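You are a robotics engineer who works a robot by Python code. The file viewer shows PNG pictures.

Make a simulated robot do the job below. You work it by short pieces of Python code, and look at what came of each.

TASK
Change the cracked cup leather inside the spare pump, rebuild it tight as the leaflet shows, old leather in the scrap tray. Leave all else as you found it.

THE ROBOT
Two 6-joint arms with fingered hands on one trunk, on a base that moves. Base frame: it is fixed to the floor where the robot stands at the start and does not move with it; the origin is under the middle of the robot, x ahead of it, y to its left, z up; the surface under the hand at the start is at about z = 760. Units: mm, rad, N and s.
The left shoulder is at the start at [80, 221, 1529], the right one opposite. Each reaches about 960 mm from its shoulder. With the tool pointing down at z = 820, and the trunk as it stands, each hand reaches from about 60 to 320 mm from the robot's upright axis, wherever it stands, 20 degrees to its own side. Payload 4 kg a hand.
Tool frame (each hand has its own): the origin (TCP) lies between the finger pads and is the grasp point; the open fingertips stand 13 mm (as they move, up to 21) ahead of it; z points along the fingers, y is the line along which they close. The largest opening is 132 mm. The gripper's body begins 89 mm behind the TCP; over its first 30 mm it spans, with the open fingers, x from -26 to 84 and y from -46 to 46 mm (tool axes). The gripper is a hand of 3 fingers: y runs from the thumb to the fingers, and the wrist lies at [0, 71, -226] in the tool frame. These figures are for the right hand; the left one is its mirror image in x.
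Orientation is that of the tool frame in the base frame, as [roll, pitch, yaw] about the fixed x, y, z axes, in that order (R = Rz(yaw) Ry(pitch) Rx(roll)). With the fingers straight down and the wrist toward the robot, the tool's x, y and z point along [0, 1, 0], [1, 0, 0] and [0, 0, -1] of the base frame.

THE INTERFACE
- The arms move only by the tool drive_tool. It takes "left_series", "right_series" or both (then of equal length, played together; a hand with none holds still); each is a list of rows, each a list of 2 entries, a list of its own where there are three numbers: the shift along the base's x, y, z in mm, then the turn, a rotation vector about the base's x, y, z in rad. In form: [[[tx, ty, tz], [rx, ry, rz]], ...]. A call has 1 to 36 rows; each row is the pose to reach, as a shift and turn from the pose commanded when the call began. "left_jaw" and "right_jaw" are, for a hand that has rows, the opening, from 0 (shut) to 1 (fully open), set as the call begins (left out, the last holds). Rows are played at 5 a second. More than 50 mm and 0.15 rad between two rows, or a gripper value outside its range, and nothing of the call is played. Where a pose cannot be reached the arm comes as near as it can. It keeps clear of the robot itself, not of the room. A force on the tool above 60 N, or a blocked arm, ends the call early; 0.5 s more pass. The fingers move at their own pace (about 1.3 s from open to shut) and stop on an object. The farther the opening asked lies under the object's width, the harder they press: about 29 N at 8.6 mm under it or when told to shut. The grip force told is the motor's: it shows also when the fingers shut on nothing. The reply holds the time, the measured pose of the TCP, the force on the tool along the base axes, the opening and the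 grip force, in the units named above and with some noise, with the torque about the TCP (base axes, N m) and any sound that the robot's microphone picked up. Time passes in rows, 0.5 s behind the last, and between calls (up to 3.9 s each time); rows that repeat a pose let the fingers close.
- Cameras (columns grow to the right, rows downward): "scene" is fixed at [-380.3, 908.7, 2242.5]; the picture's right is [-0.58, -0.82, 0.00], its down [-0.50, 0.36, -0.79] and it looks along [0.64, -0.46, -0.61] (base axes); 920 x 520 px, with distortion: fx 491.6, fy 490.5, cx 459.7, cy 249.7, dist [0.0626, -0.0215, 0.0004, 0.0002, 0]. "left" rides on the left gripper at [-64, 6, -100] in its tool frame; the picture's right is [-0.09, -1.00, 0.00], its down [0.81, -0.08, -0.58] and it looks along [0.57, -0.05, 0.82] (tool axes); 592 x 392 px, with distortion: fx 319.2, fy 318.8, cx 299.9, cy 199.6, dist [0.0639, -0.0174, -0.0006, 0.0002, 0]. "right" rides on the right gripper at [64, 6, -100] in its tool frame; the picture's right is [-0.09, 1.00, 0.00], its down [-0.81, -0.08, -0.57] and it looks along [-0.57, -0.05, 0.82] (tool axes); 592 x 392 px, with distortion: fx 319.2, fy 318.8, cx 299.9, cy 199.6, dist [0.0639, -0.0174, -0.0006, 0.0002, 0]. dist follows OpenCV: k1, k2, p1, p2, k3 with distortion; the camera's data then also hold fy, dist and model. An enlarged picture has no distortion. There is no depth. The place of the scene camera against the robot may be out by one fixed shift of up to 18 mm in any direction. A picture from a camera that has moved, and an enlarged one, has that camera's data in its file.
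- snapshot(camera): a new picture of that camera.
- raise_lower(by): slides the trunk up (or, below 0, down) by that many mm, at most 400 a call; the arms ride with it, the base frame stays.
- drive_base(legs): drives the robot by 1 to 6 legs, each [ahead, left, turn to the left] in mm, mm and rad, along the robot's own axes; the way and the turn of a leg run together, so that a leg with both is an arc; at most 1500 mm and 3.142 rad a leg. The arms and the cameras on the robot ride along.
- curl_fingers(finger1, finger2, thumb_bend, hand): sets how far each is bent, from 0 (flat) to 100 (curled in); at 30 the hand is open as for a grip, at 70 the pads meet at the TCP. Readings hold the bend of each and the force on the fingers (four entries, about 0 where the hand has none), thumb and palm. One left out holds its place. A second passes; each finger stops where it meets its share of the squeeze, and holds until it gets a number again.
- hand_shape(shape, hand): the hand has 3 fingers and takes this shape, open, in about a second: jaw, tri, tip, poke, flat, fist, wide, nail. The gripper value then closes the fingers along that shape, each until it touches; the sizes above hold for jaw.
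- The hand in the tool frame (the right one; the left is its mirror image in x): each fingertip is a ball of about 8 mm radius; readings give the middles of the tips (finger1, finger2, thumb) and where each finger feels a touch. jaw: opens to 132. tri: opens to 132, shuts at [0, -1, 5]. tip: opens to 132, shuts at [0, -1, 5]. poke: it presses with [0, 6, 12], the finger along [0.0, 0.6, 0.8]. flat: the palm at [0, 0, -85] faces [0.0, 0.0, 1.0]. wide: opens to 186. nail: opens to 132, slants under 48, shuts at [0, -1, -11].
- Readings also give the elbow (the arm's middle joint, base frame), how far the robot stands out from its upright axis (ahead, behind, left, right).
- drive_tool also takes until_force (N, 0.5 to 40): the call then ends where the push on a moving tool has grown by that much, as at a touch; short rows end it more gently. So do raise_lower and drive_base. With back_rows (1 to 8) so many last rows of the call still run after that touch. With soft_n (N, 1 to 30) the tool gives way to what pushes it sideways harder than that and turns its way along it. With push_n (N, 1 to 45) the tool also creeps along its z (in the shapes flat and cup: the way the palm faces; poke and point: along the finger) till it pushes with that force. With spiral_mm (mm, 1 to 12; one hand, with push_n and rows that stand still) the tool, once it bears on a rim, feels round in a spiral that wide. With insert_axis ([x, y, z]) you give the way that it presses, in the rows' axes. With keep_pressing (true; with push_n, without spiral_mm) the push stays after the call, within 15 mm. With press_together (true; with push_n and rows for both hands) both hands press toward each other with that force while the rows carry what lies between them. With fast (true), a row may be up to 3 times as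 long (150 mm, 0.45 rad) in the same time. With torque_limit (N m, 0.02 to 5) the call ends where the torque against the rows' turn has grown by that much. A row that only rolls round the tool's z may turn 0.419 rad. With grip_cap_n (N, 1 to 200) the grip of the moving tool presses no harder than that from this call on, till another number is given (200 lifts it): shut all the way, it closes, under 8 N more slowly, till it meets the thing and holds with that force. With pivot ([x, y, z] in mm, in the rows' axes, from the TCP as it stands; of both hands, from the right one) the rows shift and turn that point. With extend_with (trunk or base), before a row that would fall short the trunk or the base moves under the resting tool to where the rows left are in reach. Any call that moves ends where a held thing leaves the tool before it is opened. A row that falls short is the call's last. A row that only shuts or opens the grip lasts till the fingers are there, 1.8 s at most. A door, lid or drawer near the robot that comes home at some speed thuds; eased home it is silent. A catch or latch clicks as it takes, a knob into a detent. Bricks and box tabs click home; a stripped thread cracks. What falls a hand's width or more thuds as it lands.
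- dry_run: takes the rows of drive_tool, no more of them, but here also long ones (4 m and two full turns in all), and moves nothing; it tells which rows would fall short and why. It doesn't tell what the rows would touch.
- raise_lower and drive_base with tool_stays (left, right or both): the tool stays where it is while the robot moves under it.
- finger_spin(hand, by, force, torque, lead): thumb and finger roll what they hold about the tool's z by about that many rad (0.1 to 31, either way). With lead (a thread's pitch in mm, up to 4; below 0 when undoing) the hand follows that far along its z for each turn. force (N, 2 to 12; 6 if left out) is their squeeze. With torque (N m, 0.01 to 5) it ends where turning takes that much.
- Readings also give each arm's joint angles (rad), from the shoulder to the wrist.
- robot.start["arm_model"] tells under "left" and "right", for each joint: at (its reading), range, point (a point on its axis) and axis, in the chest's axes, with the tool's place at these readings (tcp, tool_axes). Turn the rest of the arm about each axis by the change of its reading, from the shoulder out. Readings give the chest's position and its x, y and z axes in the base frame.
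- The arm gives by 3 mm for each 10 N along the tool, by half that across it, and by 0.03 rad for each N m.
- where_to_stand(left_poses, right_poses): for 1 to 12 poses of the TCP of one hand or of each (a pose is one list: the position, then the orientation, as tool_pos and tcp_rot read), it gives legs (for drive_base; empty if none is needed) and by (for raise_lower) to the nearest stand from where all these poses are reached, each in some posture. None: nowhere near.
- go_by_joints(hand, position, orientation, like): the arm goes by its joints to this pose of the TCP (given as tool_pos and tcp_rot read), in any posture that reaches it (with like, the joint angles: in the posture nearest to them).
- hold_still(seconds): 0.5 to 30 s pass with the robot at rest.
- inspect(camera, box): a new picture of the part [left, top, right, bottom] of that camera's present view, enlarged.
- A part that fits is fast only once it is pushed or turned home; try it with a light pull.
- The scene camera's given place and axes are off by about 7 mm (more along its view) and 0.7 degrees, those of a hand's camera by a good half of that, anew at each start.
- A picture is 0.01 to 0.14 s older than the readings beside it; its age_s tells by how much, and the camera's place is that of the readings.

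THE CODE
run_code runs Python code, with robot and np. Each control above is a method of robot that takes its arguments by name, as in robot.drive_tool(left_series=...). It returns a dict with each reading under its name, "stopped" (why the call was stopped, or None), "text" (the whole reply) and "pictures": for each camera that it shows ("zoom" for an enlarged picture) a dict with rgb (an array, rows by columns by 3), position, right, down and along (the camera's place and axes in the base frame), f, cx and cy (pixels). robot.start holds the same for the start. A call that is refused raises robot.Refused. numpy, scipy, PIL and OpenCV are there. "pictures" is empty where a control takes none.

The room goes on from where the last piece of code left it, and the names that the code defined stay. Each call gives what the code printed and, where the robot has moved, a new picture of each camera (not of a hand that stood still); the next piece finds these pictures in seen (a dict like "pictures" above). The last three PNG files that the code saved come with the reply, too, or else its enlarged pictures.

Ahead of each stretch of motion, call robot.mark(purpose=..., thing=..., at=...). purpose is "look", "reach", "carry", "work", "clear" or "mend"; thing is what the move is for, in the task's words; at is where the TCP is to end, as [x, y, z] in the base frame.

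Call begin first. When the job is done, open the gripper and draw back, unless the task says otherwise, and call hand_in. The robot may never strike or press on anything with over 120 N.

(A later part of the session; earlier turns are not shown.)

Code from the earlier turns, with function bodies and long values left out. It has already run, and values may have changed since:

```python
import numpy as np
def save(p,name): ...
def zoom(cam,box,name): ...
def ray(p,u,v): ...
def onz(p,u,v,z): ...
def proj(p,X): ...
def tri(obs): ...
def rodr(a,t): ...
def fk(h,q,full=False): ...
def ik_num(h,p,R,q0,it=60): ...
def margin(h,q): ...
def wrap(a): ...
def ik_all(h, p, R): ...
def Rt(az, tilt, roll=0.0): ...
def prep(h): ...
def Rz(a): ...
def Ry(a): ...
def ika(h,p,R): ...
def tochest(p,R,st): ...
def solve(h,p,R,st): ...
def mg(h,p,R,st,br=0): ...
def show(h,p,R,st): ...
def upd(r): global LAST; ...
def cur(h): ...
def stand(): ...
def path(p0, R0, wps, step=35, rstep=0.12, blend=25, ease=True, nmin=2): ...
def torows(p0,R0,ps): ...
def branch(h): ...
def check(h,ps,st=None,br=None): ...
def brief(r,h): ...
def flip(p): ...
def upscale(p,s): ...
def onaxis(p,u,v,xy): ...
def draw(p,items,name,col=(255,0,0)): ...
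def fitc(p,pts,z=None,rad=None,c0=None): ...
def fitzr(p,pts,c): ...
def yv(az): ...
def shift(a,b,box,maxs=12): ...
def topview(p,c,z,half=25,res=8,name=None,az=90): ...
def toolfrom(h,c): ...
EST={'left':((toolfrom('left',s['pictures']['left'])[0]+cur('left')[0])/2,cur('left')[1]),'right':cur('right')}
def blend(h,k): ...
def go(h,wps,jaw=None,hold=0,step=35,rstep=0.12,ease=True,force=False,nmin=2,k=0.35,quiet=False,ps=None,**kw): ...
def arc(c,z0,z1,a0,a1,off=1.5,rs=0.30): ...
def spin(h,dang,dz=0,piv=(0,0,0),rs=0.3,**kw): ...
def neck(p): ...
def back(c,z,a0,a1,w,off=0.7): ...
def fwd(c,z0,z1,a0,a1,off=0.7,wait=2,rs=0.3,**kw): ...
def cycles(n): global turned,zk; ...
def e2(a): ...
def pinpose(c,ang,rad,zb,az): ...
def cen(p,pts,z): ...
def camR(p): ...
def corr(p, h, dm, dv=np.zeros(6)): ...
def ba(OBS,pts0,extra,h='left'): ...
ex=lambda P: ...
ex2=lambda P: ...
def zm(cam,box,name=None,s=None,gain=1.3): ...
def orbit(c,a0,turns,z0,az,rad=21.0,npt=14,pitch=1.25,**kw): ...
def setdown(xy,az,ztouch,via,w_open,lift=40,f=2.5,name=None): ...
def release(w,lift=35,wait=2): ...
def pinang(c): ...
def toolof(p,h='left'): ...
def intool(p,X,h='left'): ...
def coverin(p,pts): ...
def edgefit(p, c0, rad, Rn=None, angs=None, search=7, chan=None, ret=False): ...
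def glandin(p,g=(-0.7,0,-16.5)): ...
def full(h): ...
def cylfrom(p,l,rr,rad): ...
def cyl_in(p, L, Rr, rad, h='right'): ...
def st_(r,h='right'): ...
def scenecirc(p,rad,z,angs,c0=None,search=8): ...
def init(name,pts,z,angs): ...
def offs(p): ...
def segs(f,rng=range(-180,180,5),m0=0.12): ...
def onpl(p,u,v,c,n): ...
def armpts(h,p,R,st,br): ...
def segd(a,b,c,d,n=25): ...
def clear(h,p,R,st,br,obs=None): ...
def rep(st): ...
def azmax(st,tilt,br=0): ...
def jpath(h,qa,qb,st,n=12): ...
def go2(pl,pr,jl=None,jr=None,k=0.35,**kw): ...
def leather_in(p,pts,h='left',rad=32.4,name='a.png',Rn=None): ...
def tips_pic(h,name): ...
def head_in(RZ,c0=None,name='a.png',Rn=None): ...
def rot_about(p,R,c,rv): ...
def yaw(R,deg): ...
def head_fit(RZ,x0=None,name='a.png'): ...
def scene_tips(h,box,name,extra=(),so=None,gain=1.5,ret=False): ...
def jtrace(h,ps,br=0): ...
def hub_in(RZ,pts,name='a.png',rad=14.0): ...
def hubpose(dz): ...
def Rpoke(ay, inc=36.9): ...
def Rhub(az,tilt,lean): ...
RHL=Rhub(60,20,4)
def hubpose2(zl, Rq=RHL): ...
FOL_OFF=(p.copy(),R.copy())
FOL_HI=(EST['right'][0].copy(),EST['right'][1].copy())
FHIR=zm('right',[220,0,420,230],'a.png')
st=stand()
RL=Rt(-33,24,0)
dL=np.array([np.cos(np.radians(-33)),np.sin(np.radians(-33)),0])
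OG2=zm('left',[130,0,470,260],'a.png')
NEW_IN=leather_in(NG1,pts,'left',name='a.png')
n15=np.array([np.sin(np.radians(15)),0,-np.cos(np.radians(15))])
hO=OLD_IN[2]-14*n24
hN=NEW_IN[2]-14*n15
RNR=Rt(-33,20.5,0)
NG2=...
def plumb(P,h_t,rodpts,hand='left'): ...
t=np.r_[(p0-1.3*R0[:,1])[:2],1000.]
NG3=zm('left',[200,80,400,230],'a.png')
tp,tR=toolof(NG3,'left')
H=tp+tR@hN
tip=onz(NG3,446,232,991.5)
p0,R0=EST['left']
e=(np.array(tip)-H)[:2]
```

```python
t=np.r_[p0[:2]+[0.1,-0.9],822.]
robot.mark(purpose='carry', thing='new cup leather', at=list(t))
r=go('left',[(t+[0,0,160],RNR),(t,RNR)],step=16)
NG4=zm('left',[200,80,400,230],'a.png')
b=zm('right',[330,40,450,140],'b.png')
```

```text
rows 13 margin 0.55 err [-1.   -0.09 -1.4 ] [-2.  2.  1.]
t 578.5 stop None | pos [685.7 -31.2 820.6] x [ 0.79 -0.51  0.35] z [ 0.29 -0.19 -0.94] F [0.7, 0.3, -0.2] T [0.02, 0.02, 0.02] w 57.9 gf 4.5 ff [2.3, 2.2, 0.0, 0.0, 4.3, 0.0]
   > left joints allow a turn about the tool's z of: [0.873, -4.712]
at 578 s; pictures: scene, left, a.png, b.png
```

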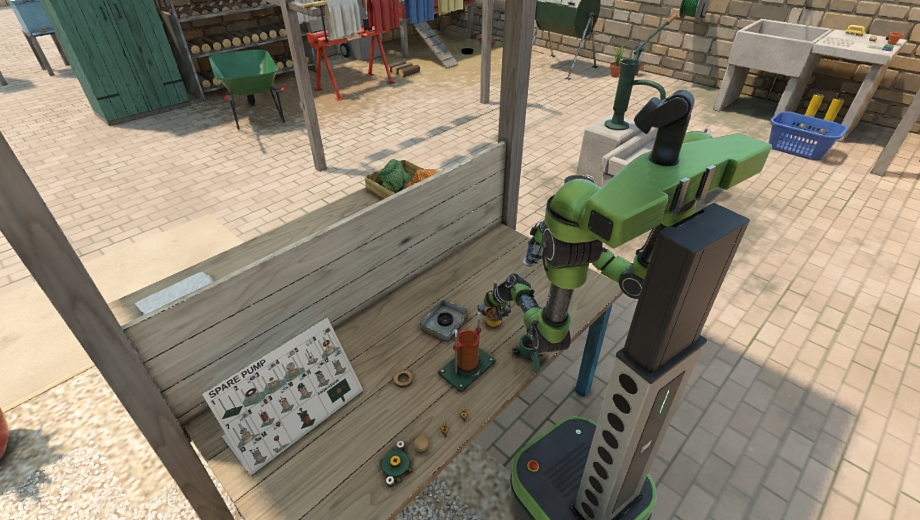

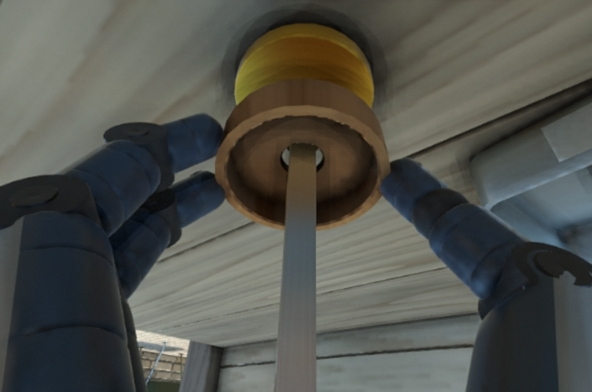

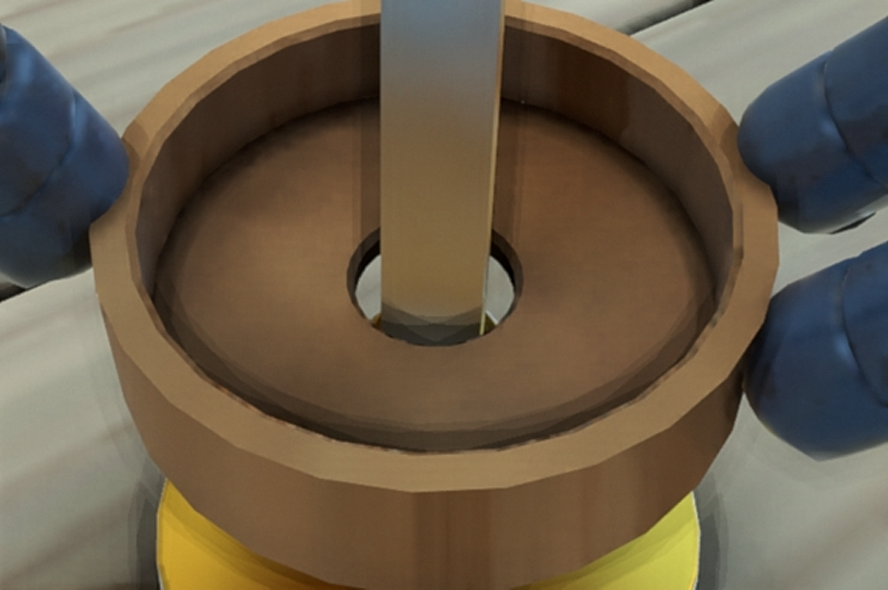

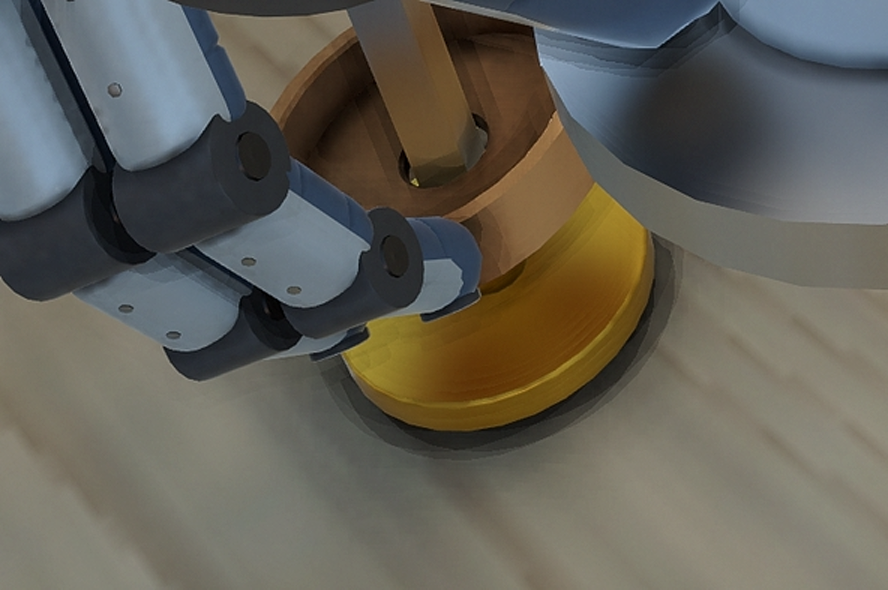

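```python
p0,R0=EST['left']
t=np.r_[p0[:2],790.]
r=go('left',[(t,RNR)],step=4,until_force=1.5)
NG5=zm('left',[130,40,470,270],'a.png')
b=zm('right',[330,40,450,140],'b.png')
```

```text
rows 9 margin 0.81 err [-0.55  1.34 26.9 ] [ 6. -3.  2.]
t 579.8 stop stopped in row 4 (left hand): the force on the tool changed by as much as was asked; the commanded pose now lies on the row's line, as far along as the tool got | pos [685.8 -29.8 816.9] x [ 0.79 -0.51  0.35] z [ 0.3  -0.18 -0.94] F [-0.1, 0.1, 0.1] T [0.02, 0.05, -0.01] w 57.9 gf 4.8 ff [2.6, 2.3, 0.0, 0.0, 4.5, 0.0]
   > left joints allow a turn about the tool's z of: [0.873, -4.712]
   > stopped in row 4 (left hand): the force on the tool changed by as much as was asked; the commanded pose now lies on the row's line, as far along as the tool got
at 580 s; pictures: scene, left, a.png, b.png
```

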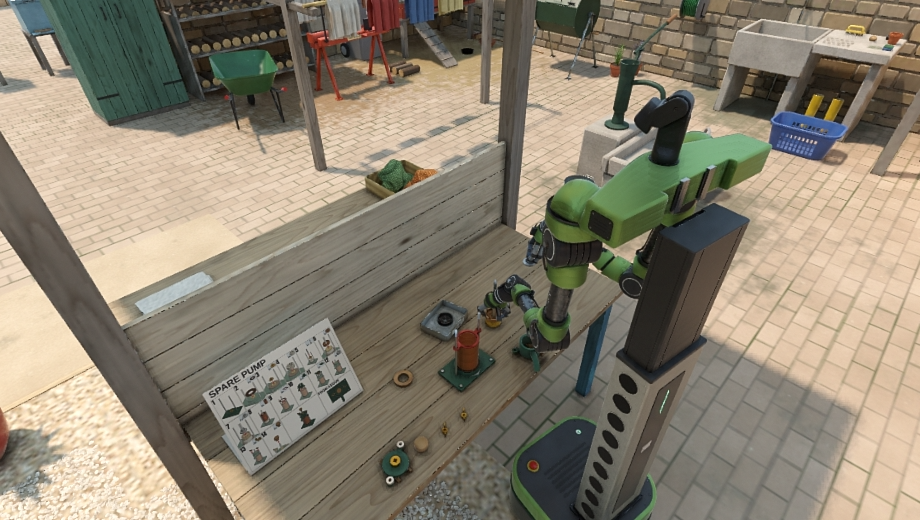

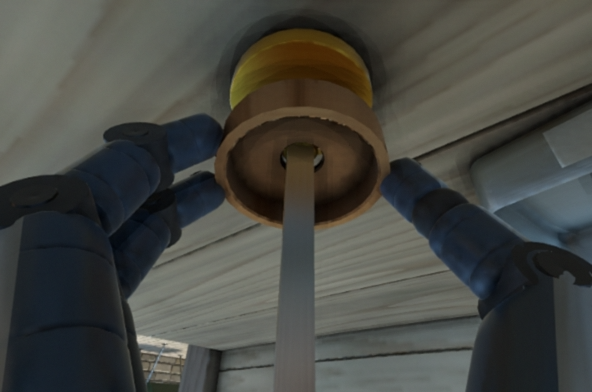

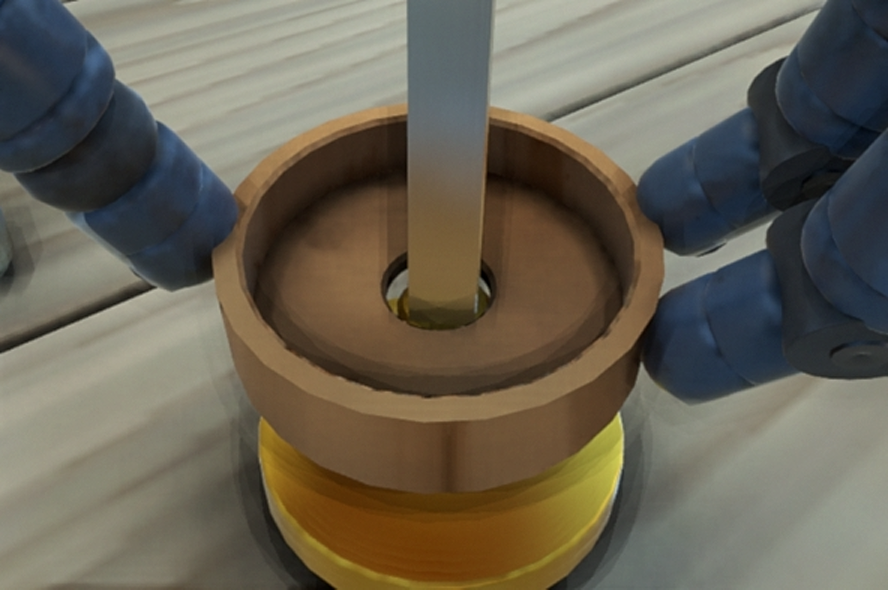

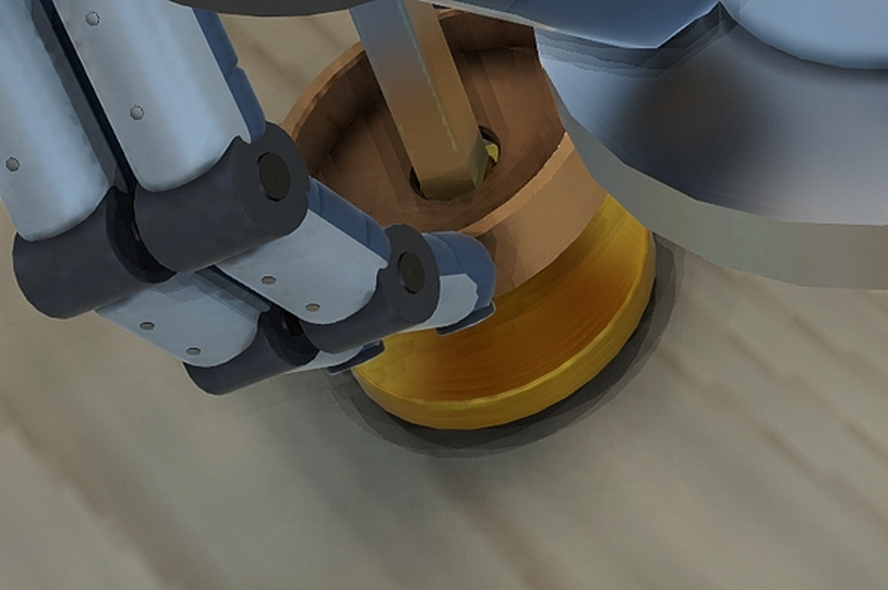

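```python
p0,R0=EST['left']; print(p0)
sh=0.9*R0[:,1]-0.7*dL; sh[2]=0
ps=[(p0+sh*0.6+[0,0,0.3],RNR),(p0+sh,RNR)]+[(p0+sh+[0,0,-z],RNR) for z in (1.5,3,5,8,12,16,20,23,26)]
r=go('left',None,ps=ps,until_force=2.5)
NG5=zm('left',[130,40,470,270],'a.png')
b=zm('right',[330,40,450,140],'b.png')
```

```text
[685.8 -29.8 816.9]
rows 11 margin 0.82 err [ 1.78 -0.13  2.  ] [0. 5. 2.]
t 582.9 stop stopped in row 11 (left hand): the force on the tool changed by as much as was asked; the commanded pose now lies on the row's line, as far along as the tool got | pos [686.5 -30.3 792.9] x [ 0.79 -0.51  0.35] z [ 0.29 -0.19 -0.94] F [1.4, -1.1, 0.9] T [0.02, 0.03, -0.04] w 57.9 gf 4.9 ff [2.8, 2.6, 0.0, 0.1, 4.5, 0.1]
   > left joints allow a turn about the tool's z of: [0.873, -4.887]
   > stopped in row 11 (left hand): the force on the tool changed by as much as was asked; the commanded pose now lies on the row's line, as far along as the tool got
at 583 s; pictures: scene, left, a.png, b.png
```

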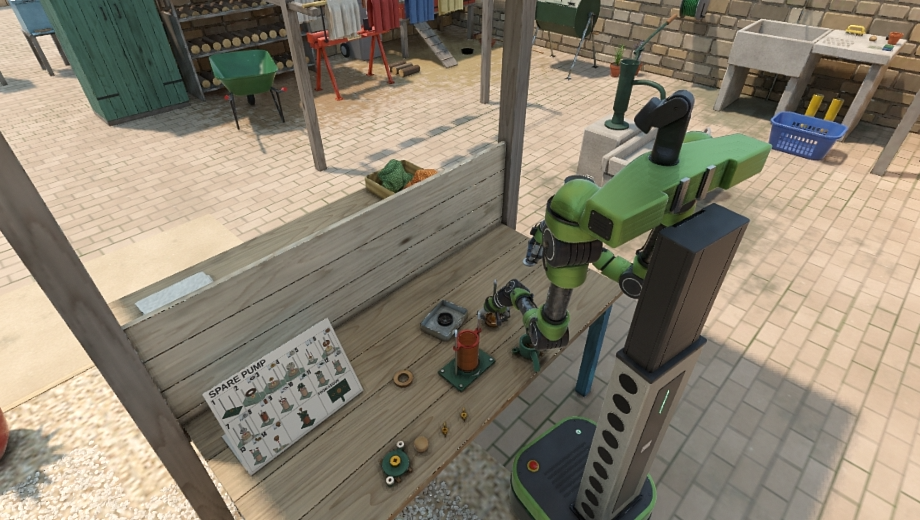

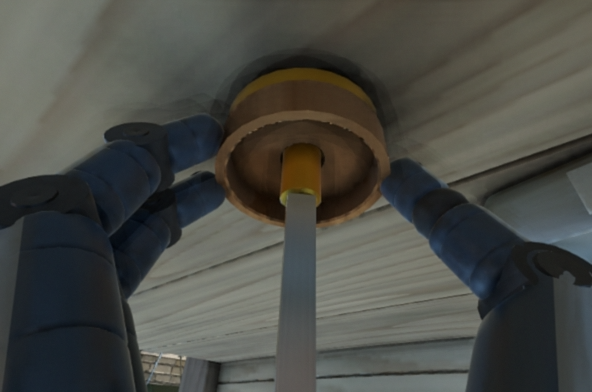

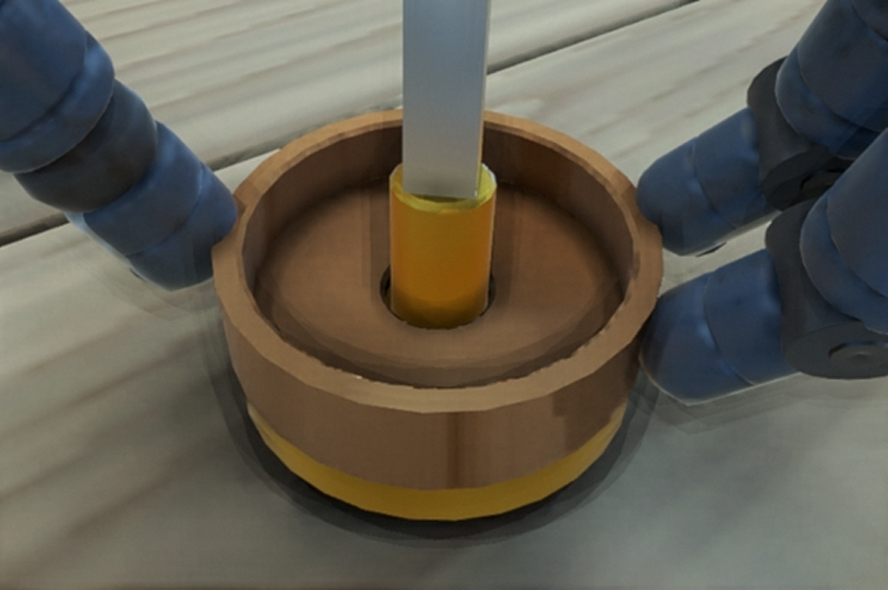

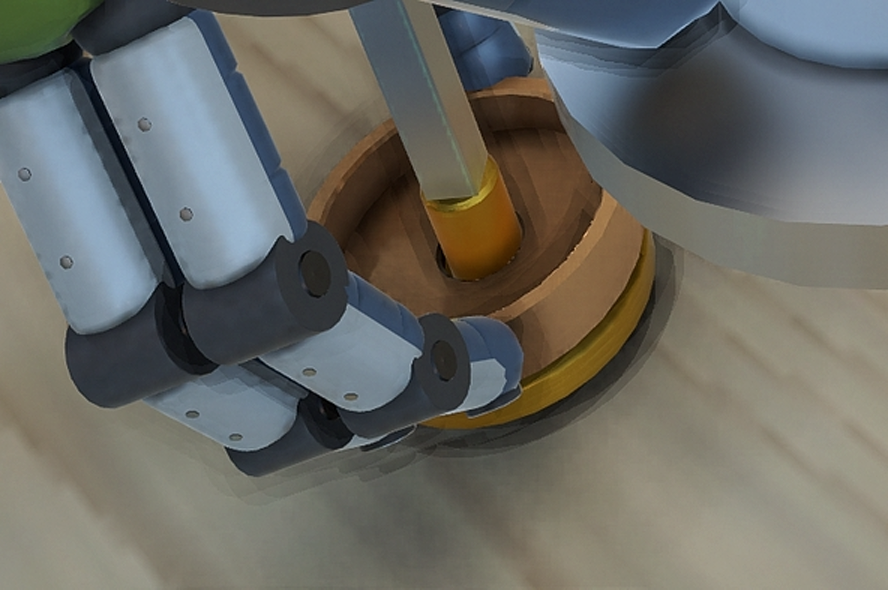

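```python
p0,R0=EST['left']
WL=np.array([650,135,1075.]); RW=Rt(-58,20,0)
wps=[(p0-6*dL+[0,0,22],Rt(-33,22,0)),(p0-45*dL+[0,0,110],RL),(np.array([648,22,1020.]),Rt(-38,22,0)),(WL,RW)]
pl=path(p0,R0,wps,step=34)
print([round(float(clear('left',p,R,st,0))) for p,R in pl]); print(np.round(check('left',pl),2))
robot.mark(purpose='clear', thing='new cup leather', at=list(WL))
r=go('left',None,ps=[(p0,R0)]*2+list(pl),jaw=90/132)
a=zm('left',[150,0,450,300],'a.png')
b=zm('right',[330,40,450,140],'b.png')
```

```text
[159, 147, 135, 124, 117, 120, 132, 143, 142, 150, 165, 175]
[0.91 0.94 0.89 0.77 0.67 0.57 0.48 0.41 0.36 0.33 0.31 0.31]
rows 14 margin 0.31 err [-0.2  0.7  0.9] [-6.  4.  0.]
t 587.9 stop None | pos [ 649.8  135.7 1075.9] x [ 0.5  -0.8   0.34] z [ 0.18 -0.29 -0.94] F [0.6, 1.0, 1.6] T [0.01, 0.0, -0.01] w 89.1 gf 0.0 ff [0.1, 0.0, 0.0, 0.1, 0.0, 0.1]
   > left joints allow a turn about the tool's z of: [0.349, -1.047]
at 588 s; pictures: scene, left, a.png, b.png
```

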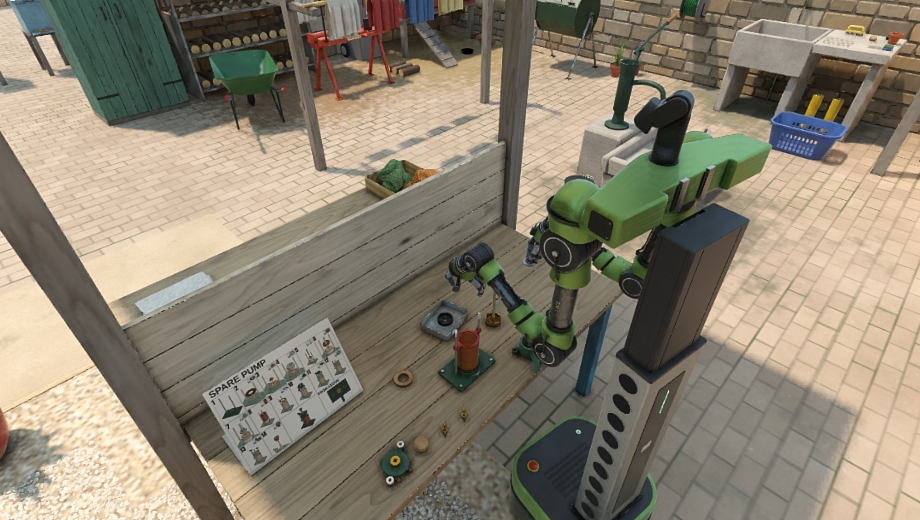

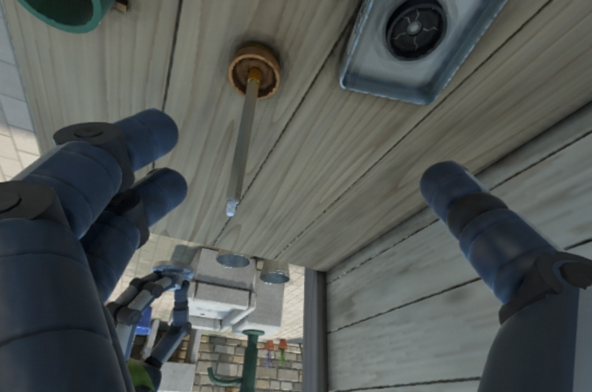

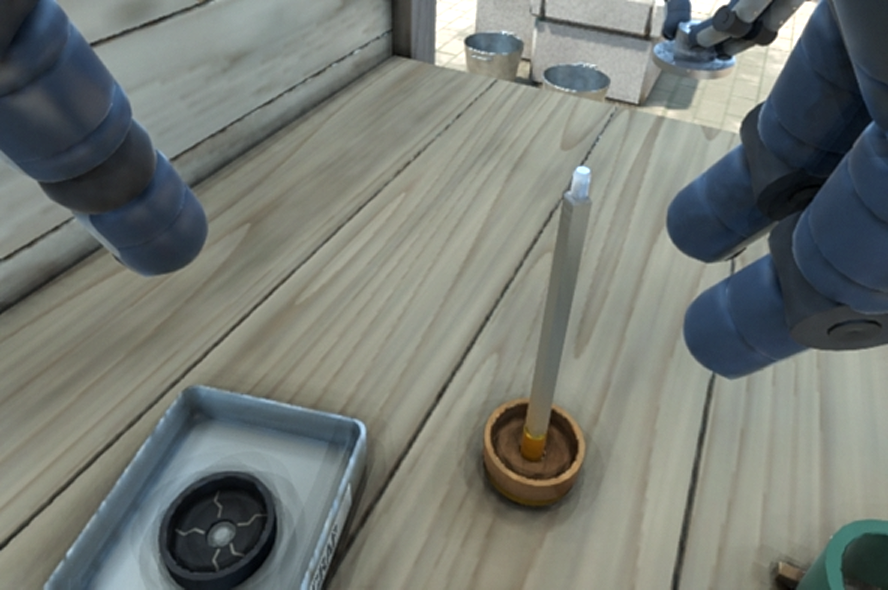

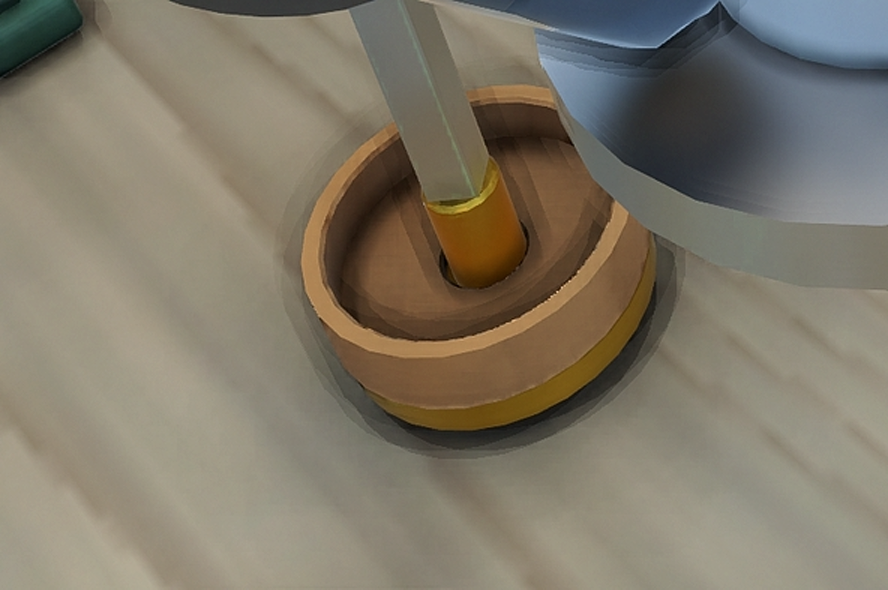

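```python
LREF=zm('left',[190,160,280,240],'c.png')
robot.mark(purpose='carry', thing='follower', at=list(FOL_HI[0]))
r=go('right',[(np.array([694,-90,1036.]),RHL),(FOL_HI[0]+[0,-2,12],RHL),(FOL_HI[0]+[0,0,1],RHL)],step=26)
a=zm('right',[220,0,420,230],'a.png')
b=zm('left',[170,160,290,270],'b.png')
print(shift(FHIR,a,[440,380,560,585],maxs=30), shift(FHIR,a,[380,60,560,250]))
```

```text
rows 9 margin 0.57 err [ 1.29 -0.87  1.27] [-7.  0. -1.]
t 590.3 stop None | pos [ 692.2  -34.8 1023.5] x [-0.49 -0.8  -0.34] z [ 0.11  0.32 -0.94] F [1.1, -0.3, -1.5] T [0.02, 0.0, 0.0] w 22.2 gf 14.7 ff [7.9, 4.2, 0.0, 0.1, 11.2, 0.0]
   > right joints allow a turn about the tool's z of: [0.873, -0.873]
(array([ 0.06, -6.4 ]), 0.991) (array([1.84, 1.37]), 0.992)
at 590 s; pictures: scene, right, c.png, a.png, b.png
```

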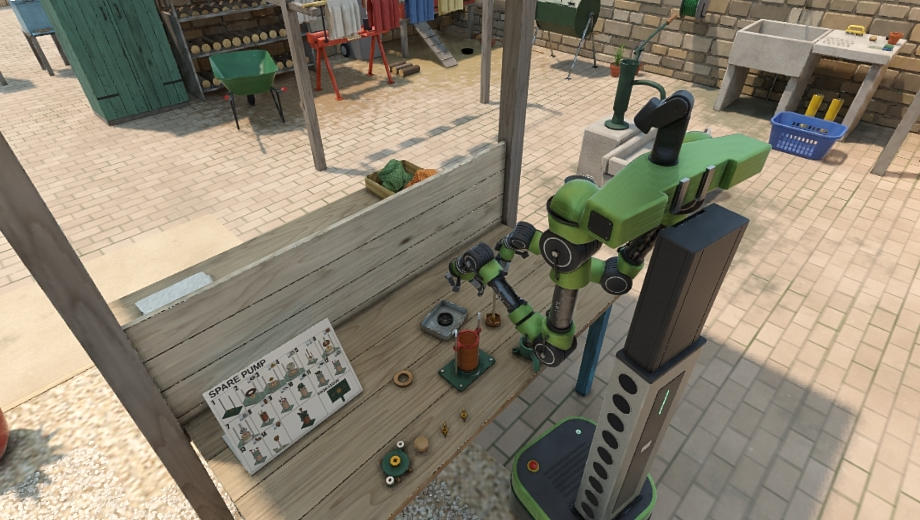

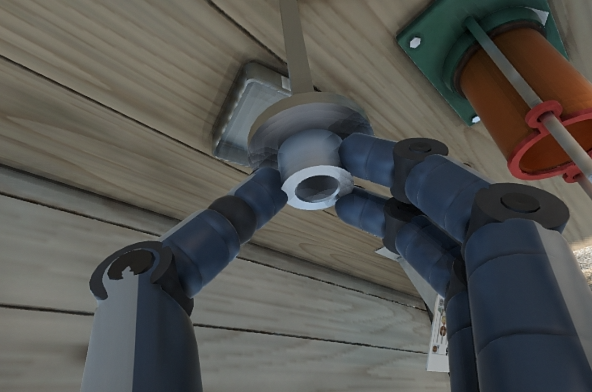

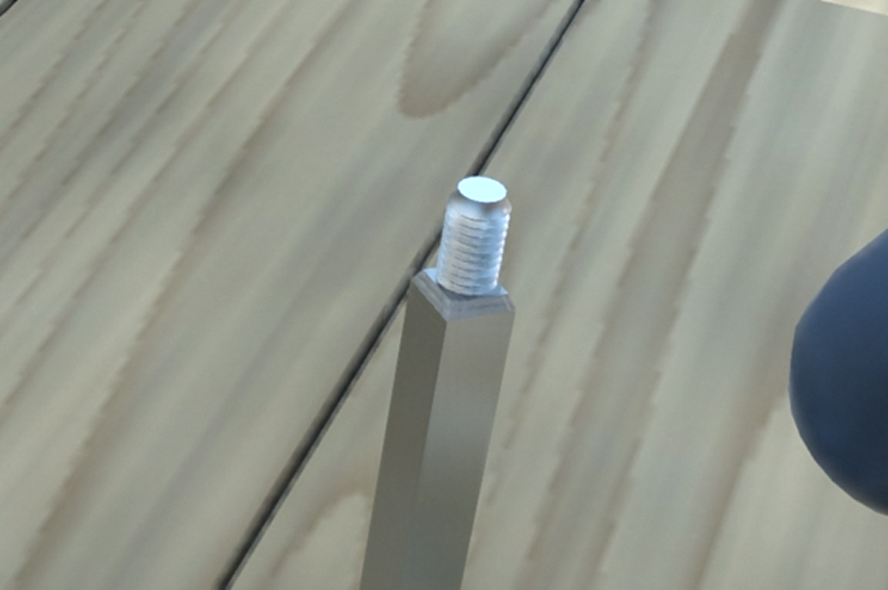

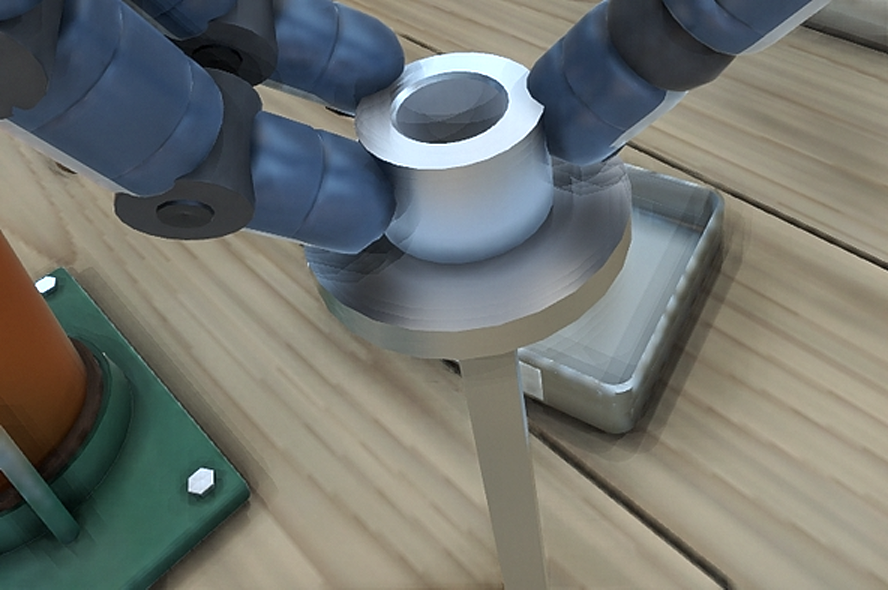

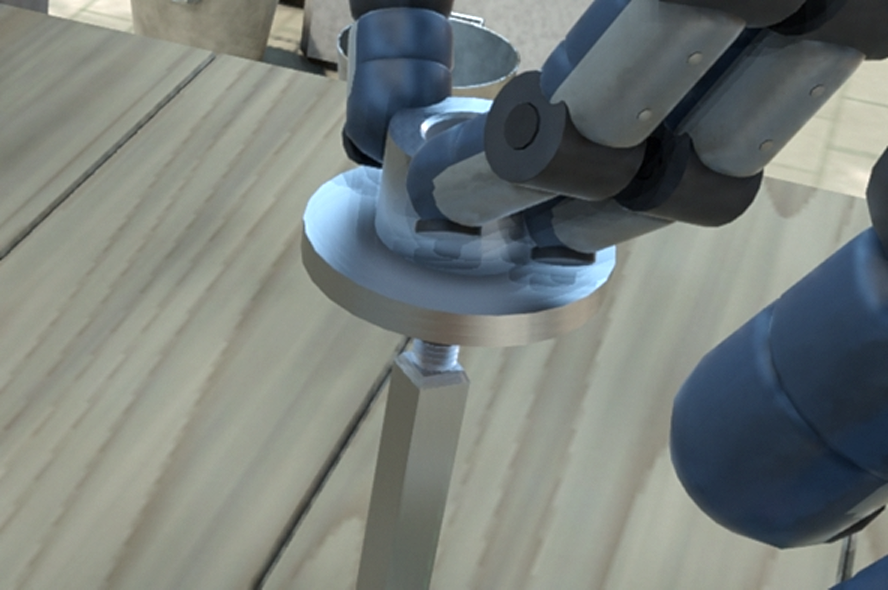

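```python
p0,R0=EST['right']; print(p0, FOL_OFF[0])
t=np.r_[FOL_HI[0][:2],975.]
robot.mark(purpose='carry', thing='follower', at=list(FOL_OFF[0]))
r=go('right',[(t,RHL)],step=5,until_force=2.0)
a=zm('right',[250,130,390,250],'a.png')
b=zm('left',[170,130,290,240],'b.png')
```

```text
[ 691.36  -34.23 1022.67] [689.96 -34.18 799.94]
rows 11 margin 0.60 err [ 0.69 -0.07 -0.3 ] [-1. -1. -3.]
t 593.5 stop None | pos [691.6 -34.  974.7] x [-0.49 -0.8  -0.34] z [ 0.12  0.33 -0.94] F [0.8, 0.8, -1.3] T [-0.02, -0.02, 0.05] w 22.2 gf 14.4 ff [7.9, 4.2, 0.1, 0.0, 11.2, 0.0]
   > right joints allow a turn about the tool's z of: [1.222, -0.873]
at 593 s; pictures: scene, right, a.png, b.png
```

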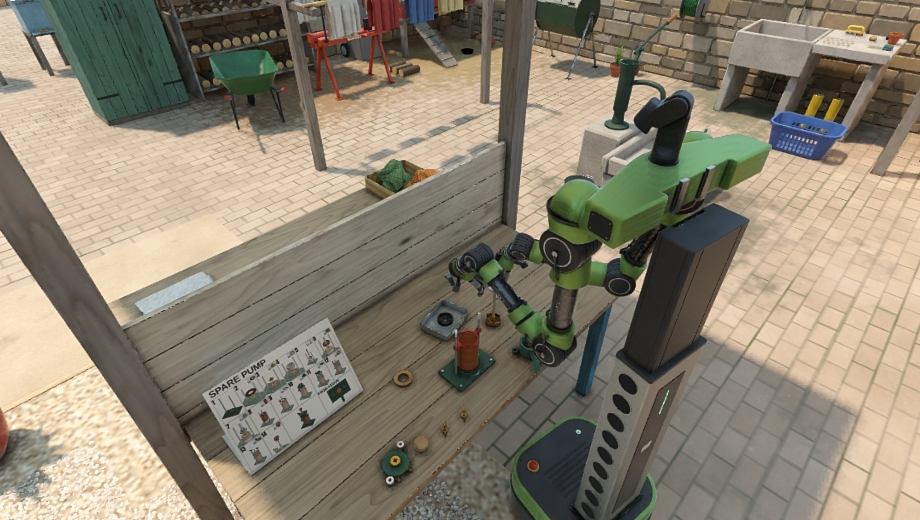

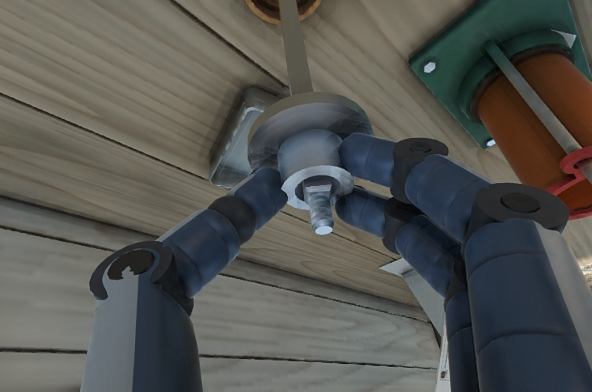

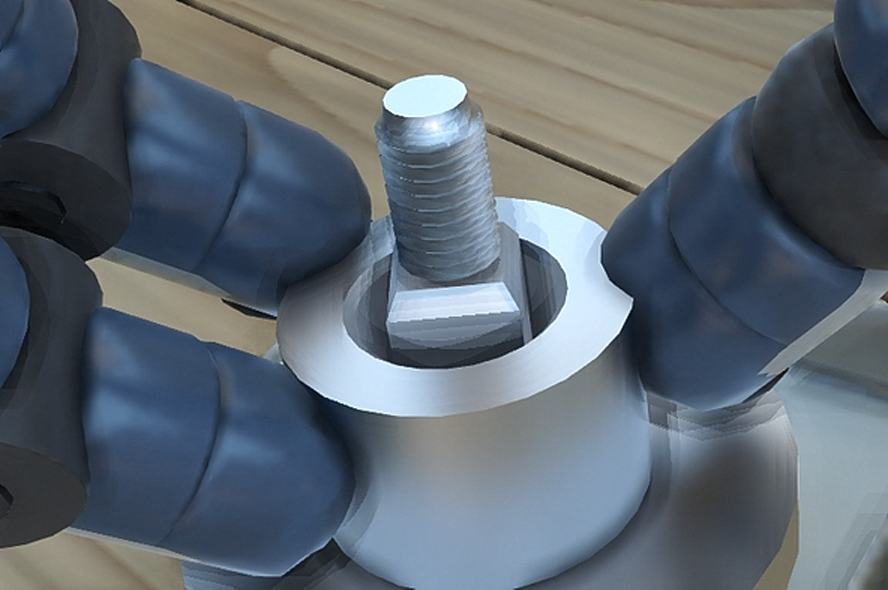

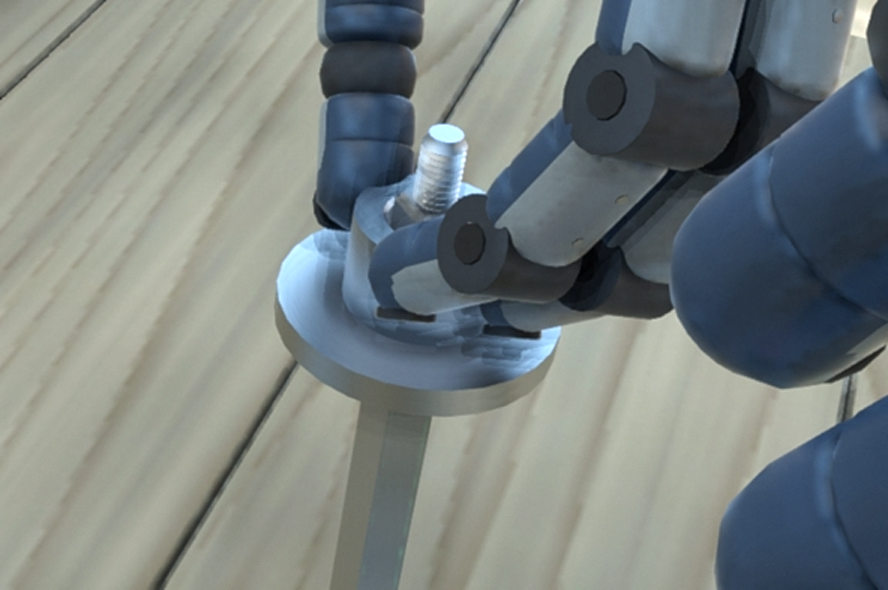

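```python
t=np.array([690.3,-34.1,826.])
r=go('right',[(t,RHL)],step=18)
a=zm('right',[210,30,410,240],'a.png')
b=zm('left',[205,30,305,130],'b.png')
```

```text
rows 10 margin 0.72 err [-1.5  0.4  0.6] [ 1. -2. -2.]
t 595.8 stop None | pos [688.8 -33.7 826.6] x [-0.49 -0.8  -0.34] z [ 0.12  0.33 -0.94] F [1.6, 0.2, -0.9] T [-0.03, -0.04, 0.02] w 22.2 gf 13.9 ff [7.1, 4.3, 0.1, 0.0, 12.0, 0.1]
   > right joints allow a turn about the tool's z of: [5.061, -0.698]
at 596 s; pictures: scene, right, a.png, b.png
```

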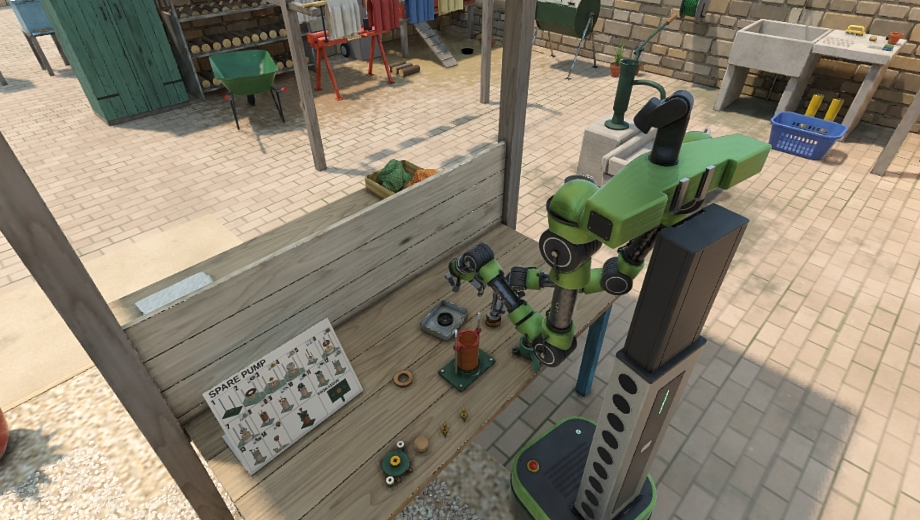

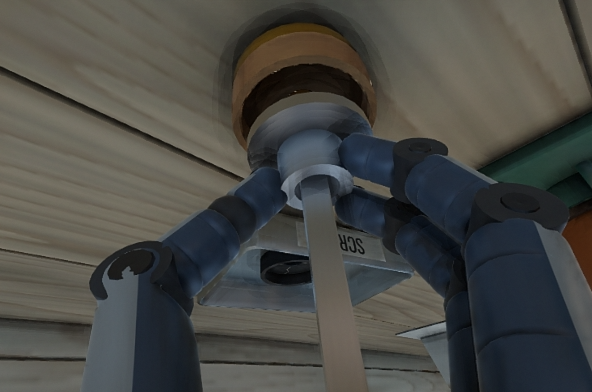

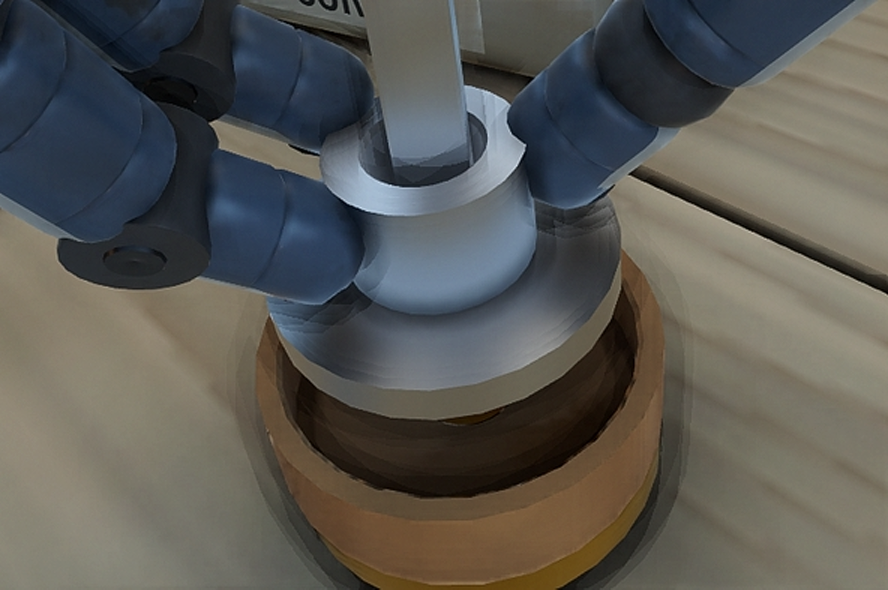

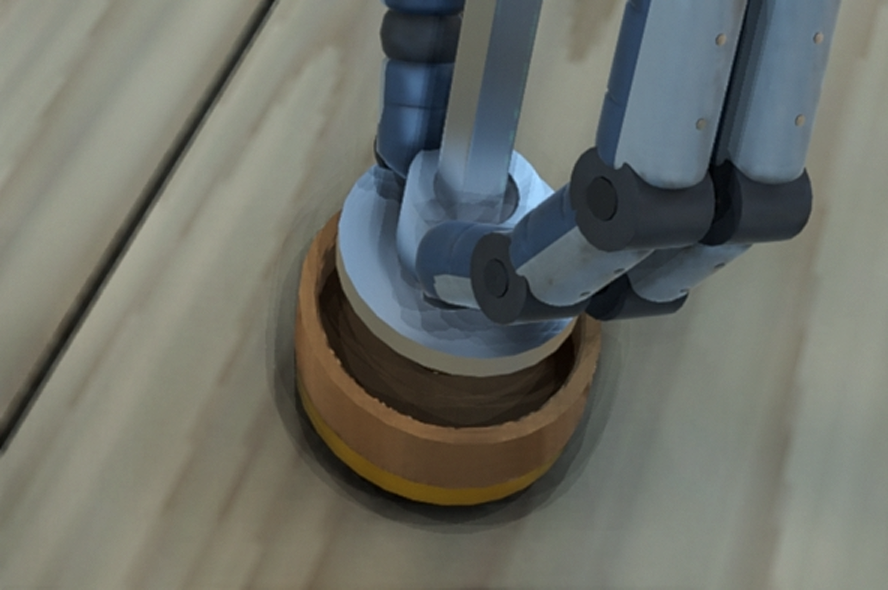

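```python
p0,R0=EST['right']; print(p0)
sh=np.array([1.0,-0.2,0])
ps=[(p0+sh*0.7+[0,0,-1],RHL)]+[(p0+sh+[0,0,-z],RHL) for z in (2.5,4,6,8,11,15,19,22,25,27,29)]
r=go('right',None,ps=ps,until_force=3)
print(r['text'][-600:])
a=zm('right',[210,30,410,240],'a.png')
b=zm('left',[205,30,305,130],'b.png')
```

```text
[689.77 -33.96 826.21]
rows 12 margin 0.58 err [-0.77 -0.84  5.29] [-1.  1. -2.]
t 598.8 stop stopped in row 12 (right hand): the force on the tool changed by as much as was asked; the commanded pose now lies on the row's line, as far along as the tool got | pos [690.  -35.  802.5] x [-0.49 -0.8  -0.34] z [ 0.11  0.33 -0.94] F [-1.1, 2.1, -2.1] T [0.05, 0.05, -0.01] w 21.9 gf 14.3 ff [8.5, 4.3, 0.0, 0.1, 10.7, 0.0]
   > right joints allow a turn about the tool's z of: [5.061, -0.698]
   > heard: snap
   > stopped in row 12 (right hand): the force on the tool changed by as much as was asked; the commanded pose now lies on the row's line, as far along as the tool got
ight_joint angles: [-0.632, 0.216, 0.0, 1.082, -0.627, -0.843, -1.529]
right_elbow: [345.7, -262.4, 1149.3]
right joints allow a turn about the tool's z of: [5.061, -0.698]
trunk travel left (down, up): [-758.0, 82.0]
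robot x, y, heading: [166.8, -110.0, 0.001]
stands out: [577.0, 290.0, 355.0, 320.0]
chest position: [172.5, -111.7, 1506.4]
chest axes: [[1.0, 0.0019, -0.002], [-0.0019, 1.0, -0.0009], [0.002, 0.0009, 1.0]]
heard: snap
stopped in row 12 (right hand): the force on the tool changed by as much as was asked; the commanded pose now lies on the row's line, as far along as the tool got
at 599 s; pictures: scene, right, a.png, b.png
```

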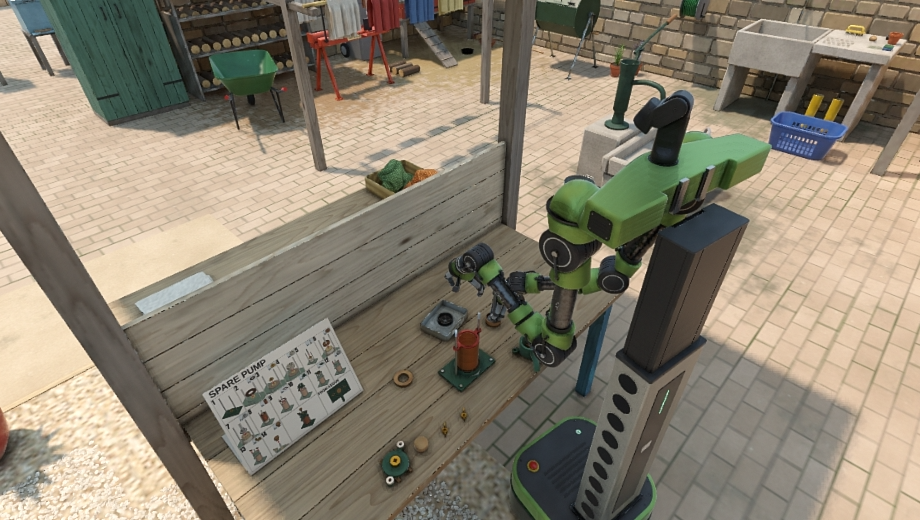

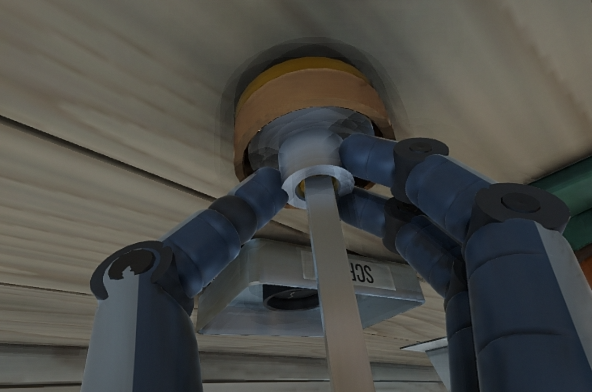

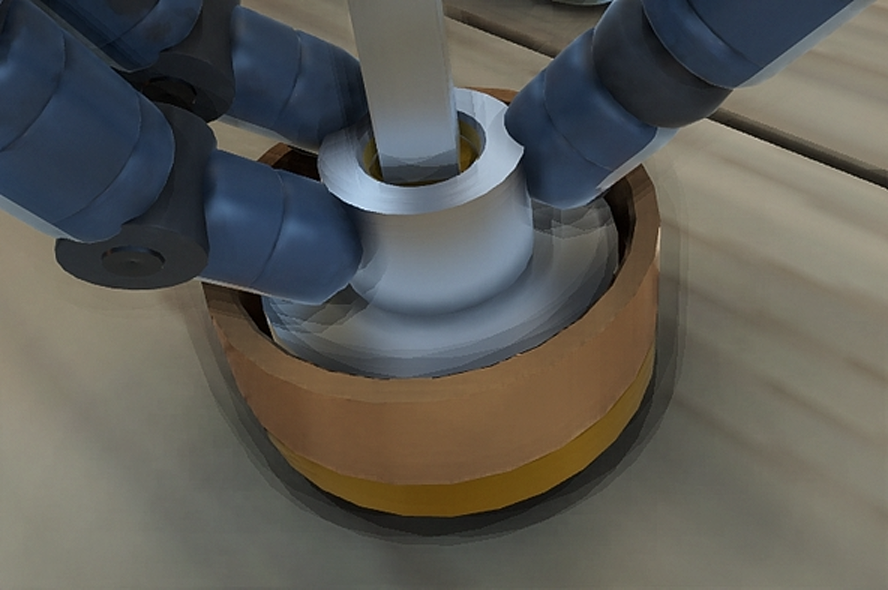

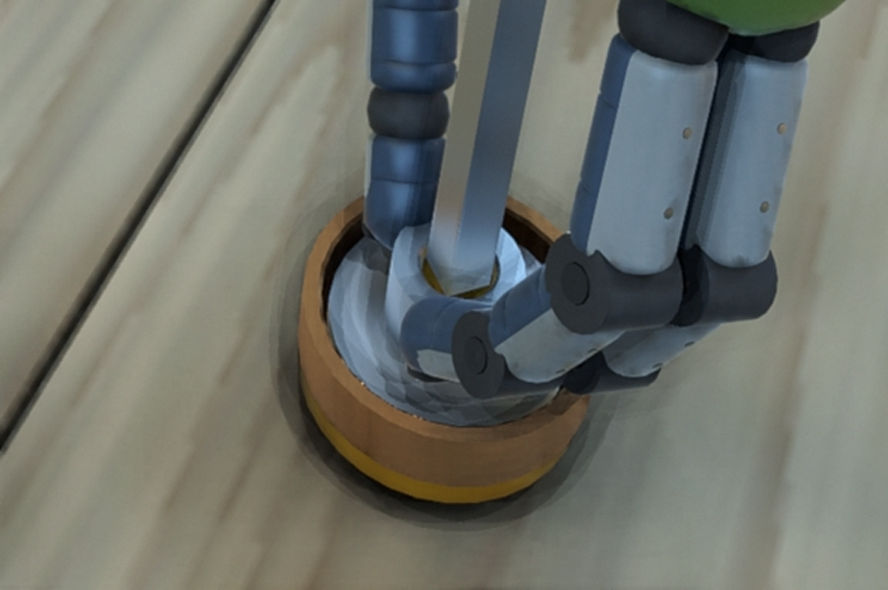

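```python
p0,R0=EST['right']; print(p0)
robot.mark(purpose='work', thing='follower', at=[689.6,-34.2,797])
q=np.array([689.7,-34.3,0])
r=go('right',None,ps=[(q+[0,0,z],RHL) for z in (801,799,797.5,797,797,797)])
st_(r)
FP=zm('right',[210,30,410,240],'a.png')
```

```text
[690.  -35.  802.5]
rows 6 margin 0.58 err [ 1.6 -0.8  3. ] [-0. -4. -3.]
t 600.0 stop None | pos [691.3 -35.1 800. ] x [-0.49 -0.8  -0.34] z [ 0.12  0.33 -0.94] F [-0.2, -2.0, 7.1] T [0.0, 0.03, -0.02] w 22.2 gf 14.1 ff [9.4, 4.1, 0.0, 0.0, 12.1, 0.0]
   > right joints allow a turn about the tool's z of: [2.269, -0.698]
   tips [[12.6, 16.7, 4.4], [-12.3, 14.7, 3.5], [0.1, -19.4, 3.3]] mean [-0.42, -1.65, 7.58]
at 600 s; pictures: scene, a.png
```

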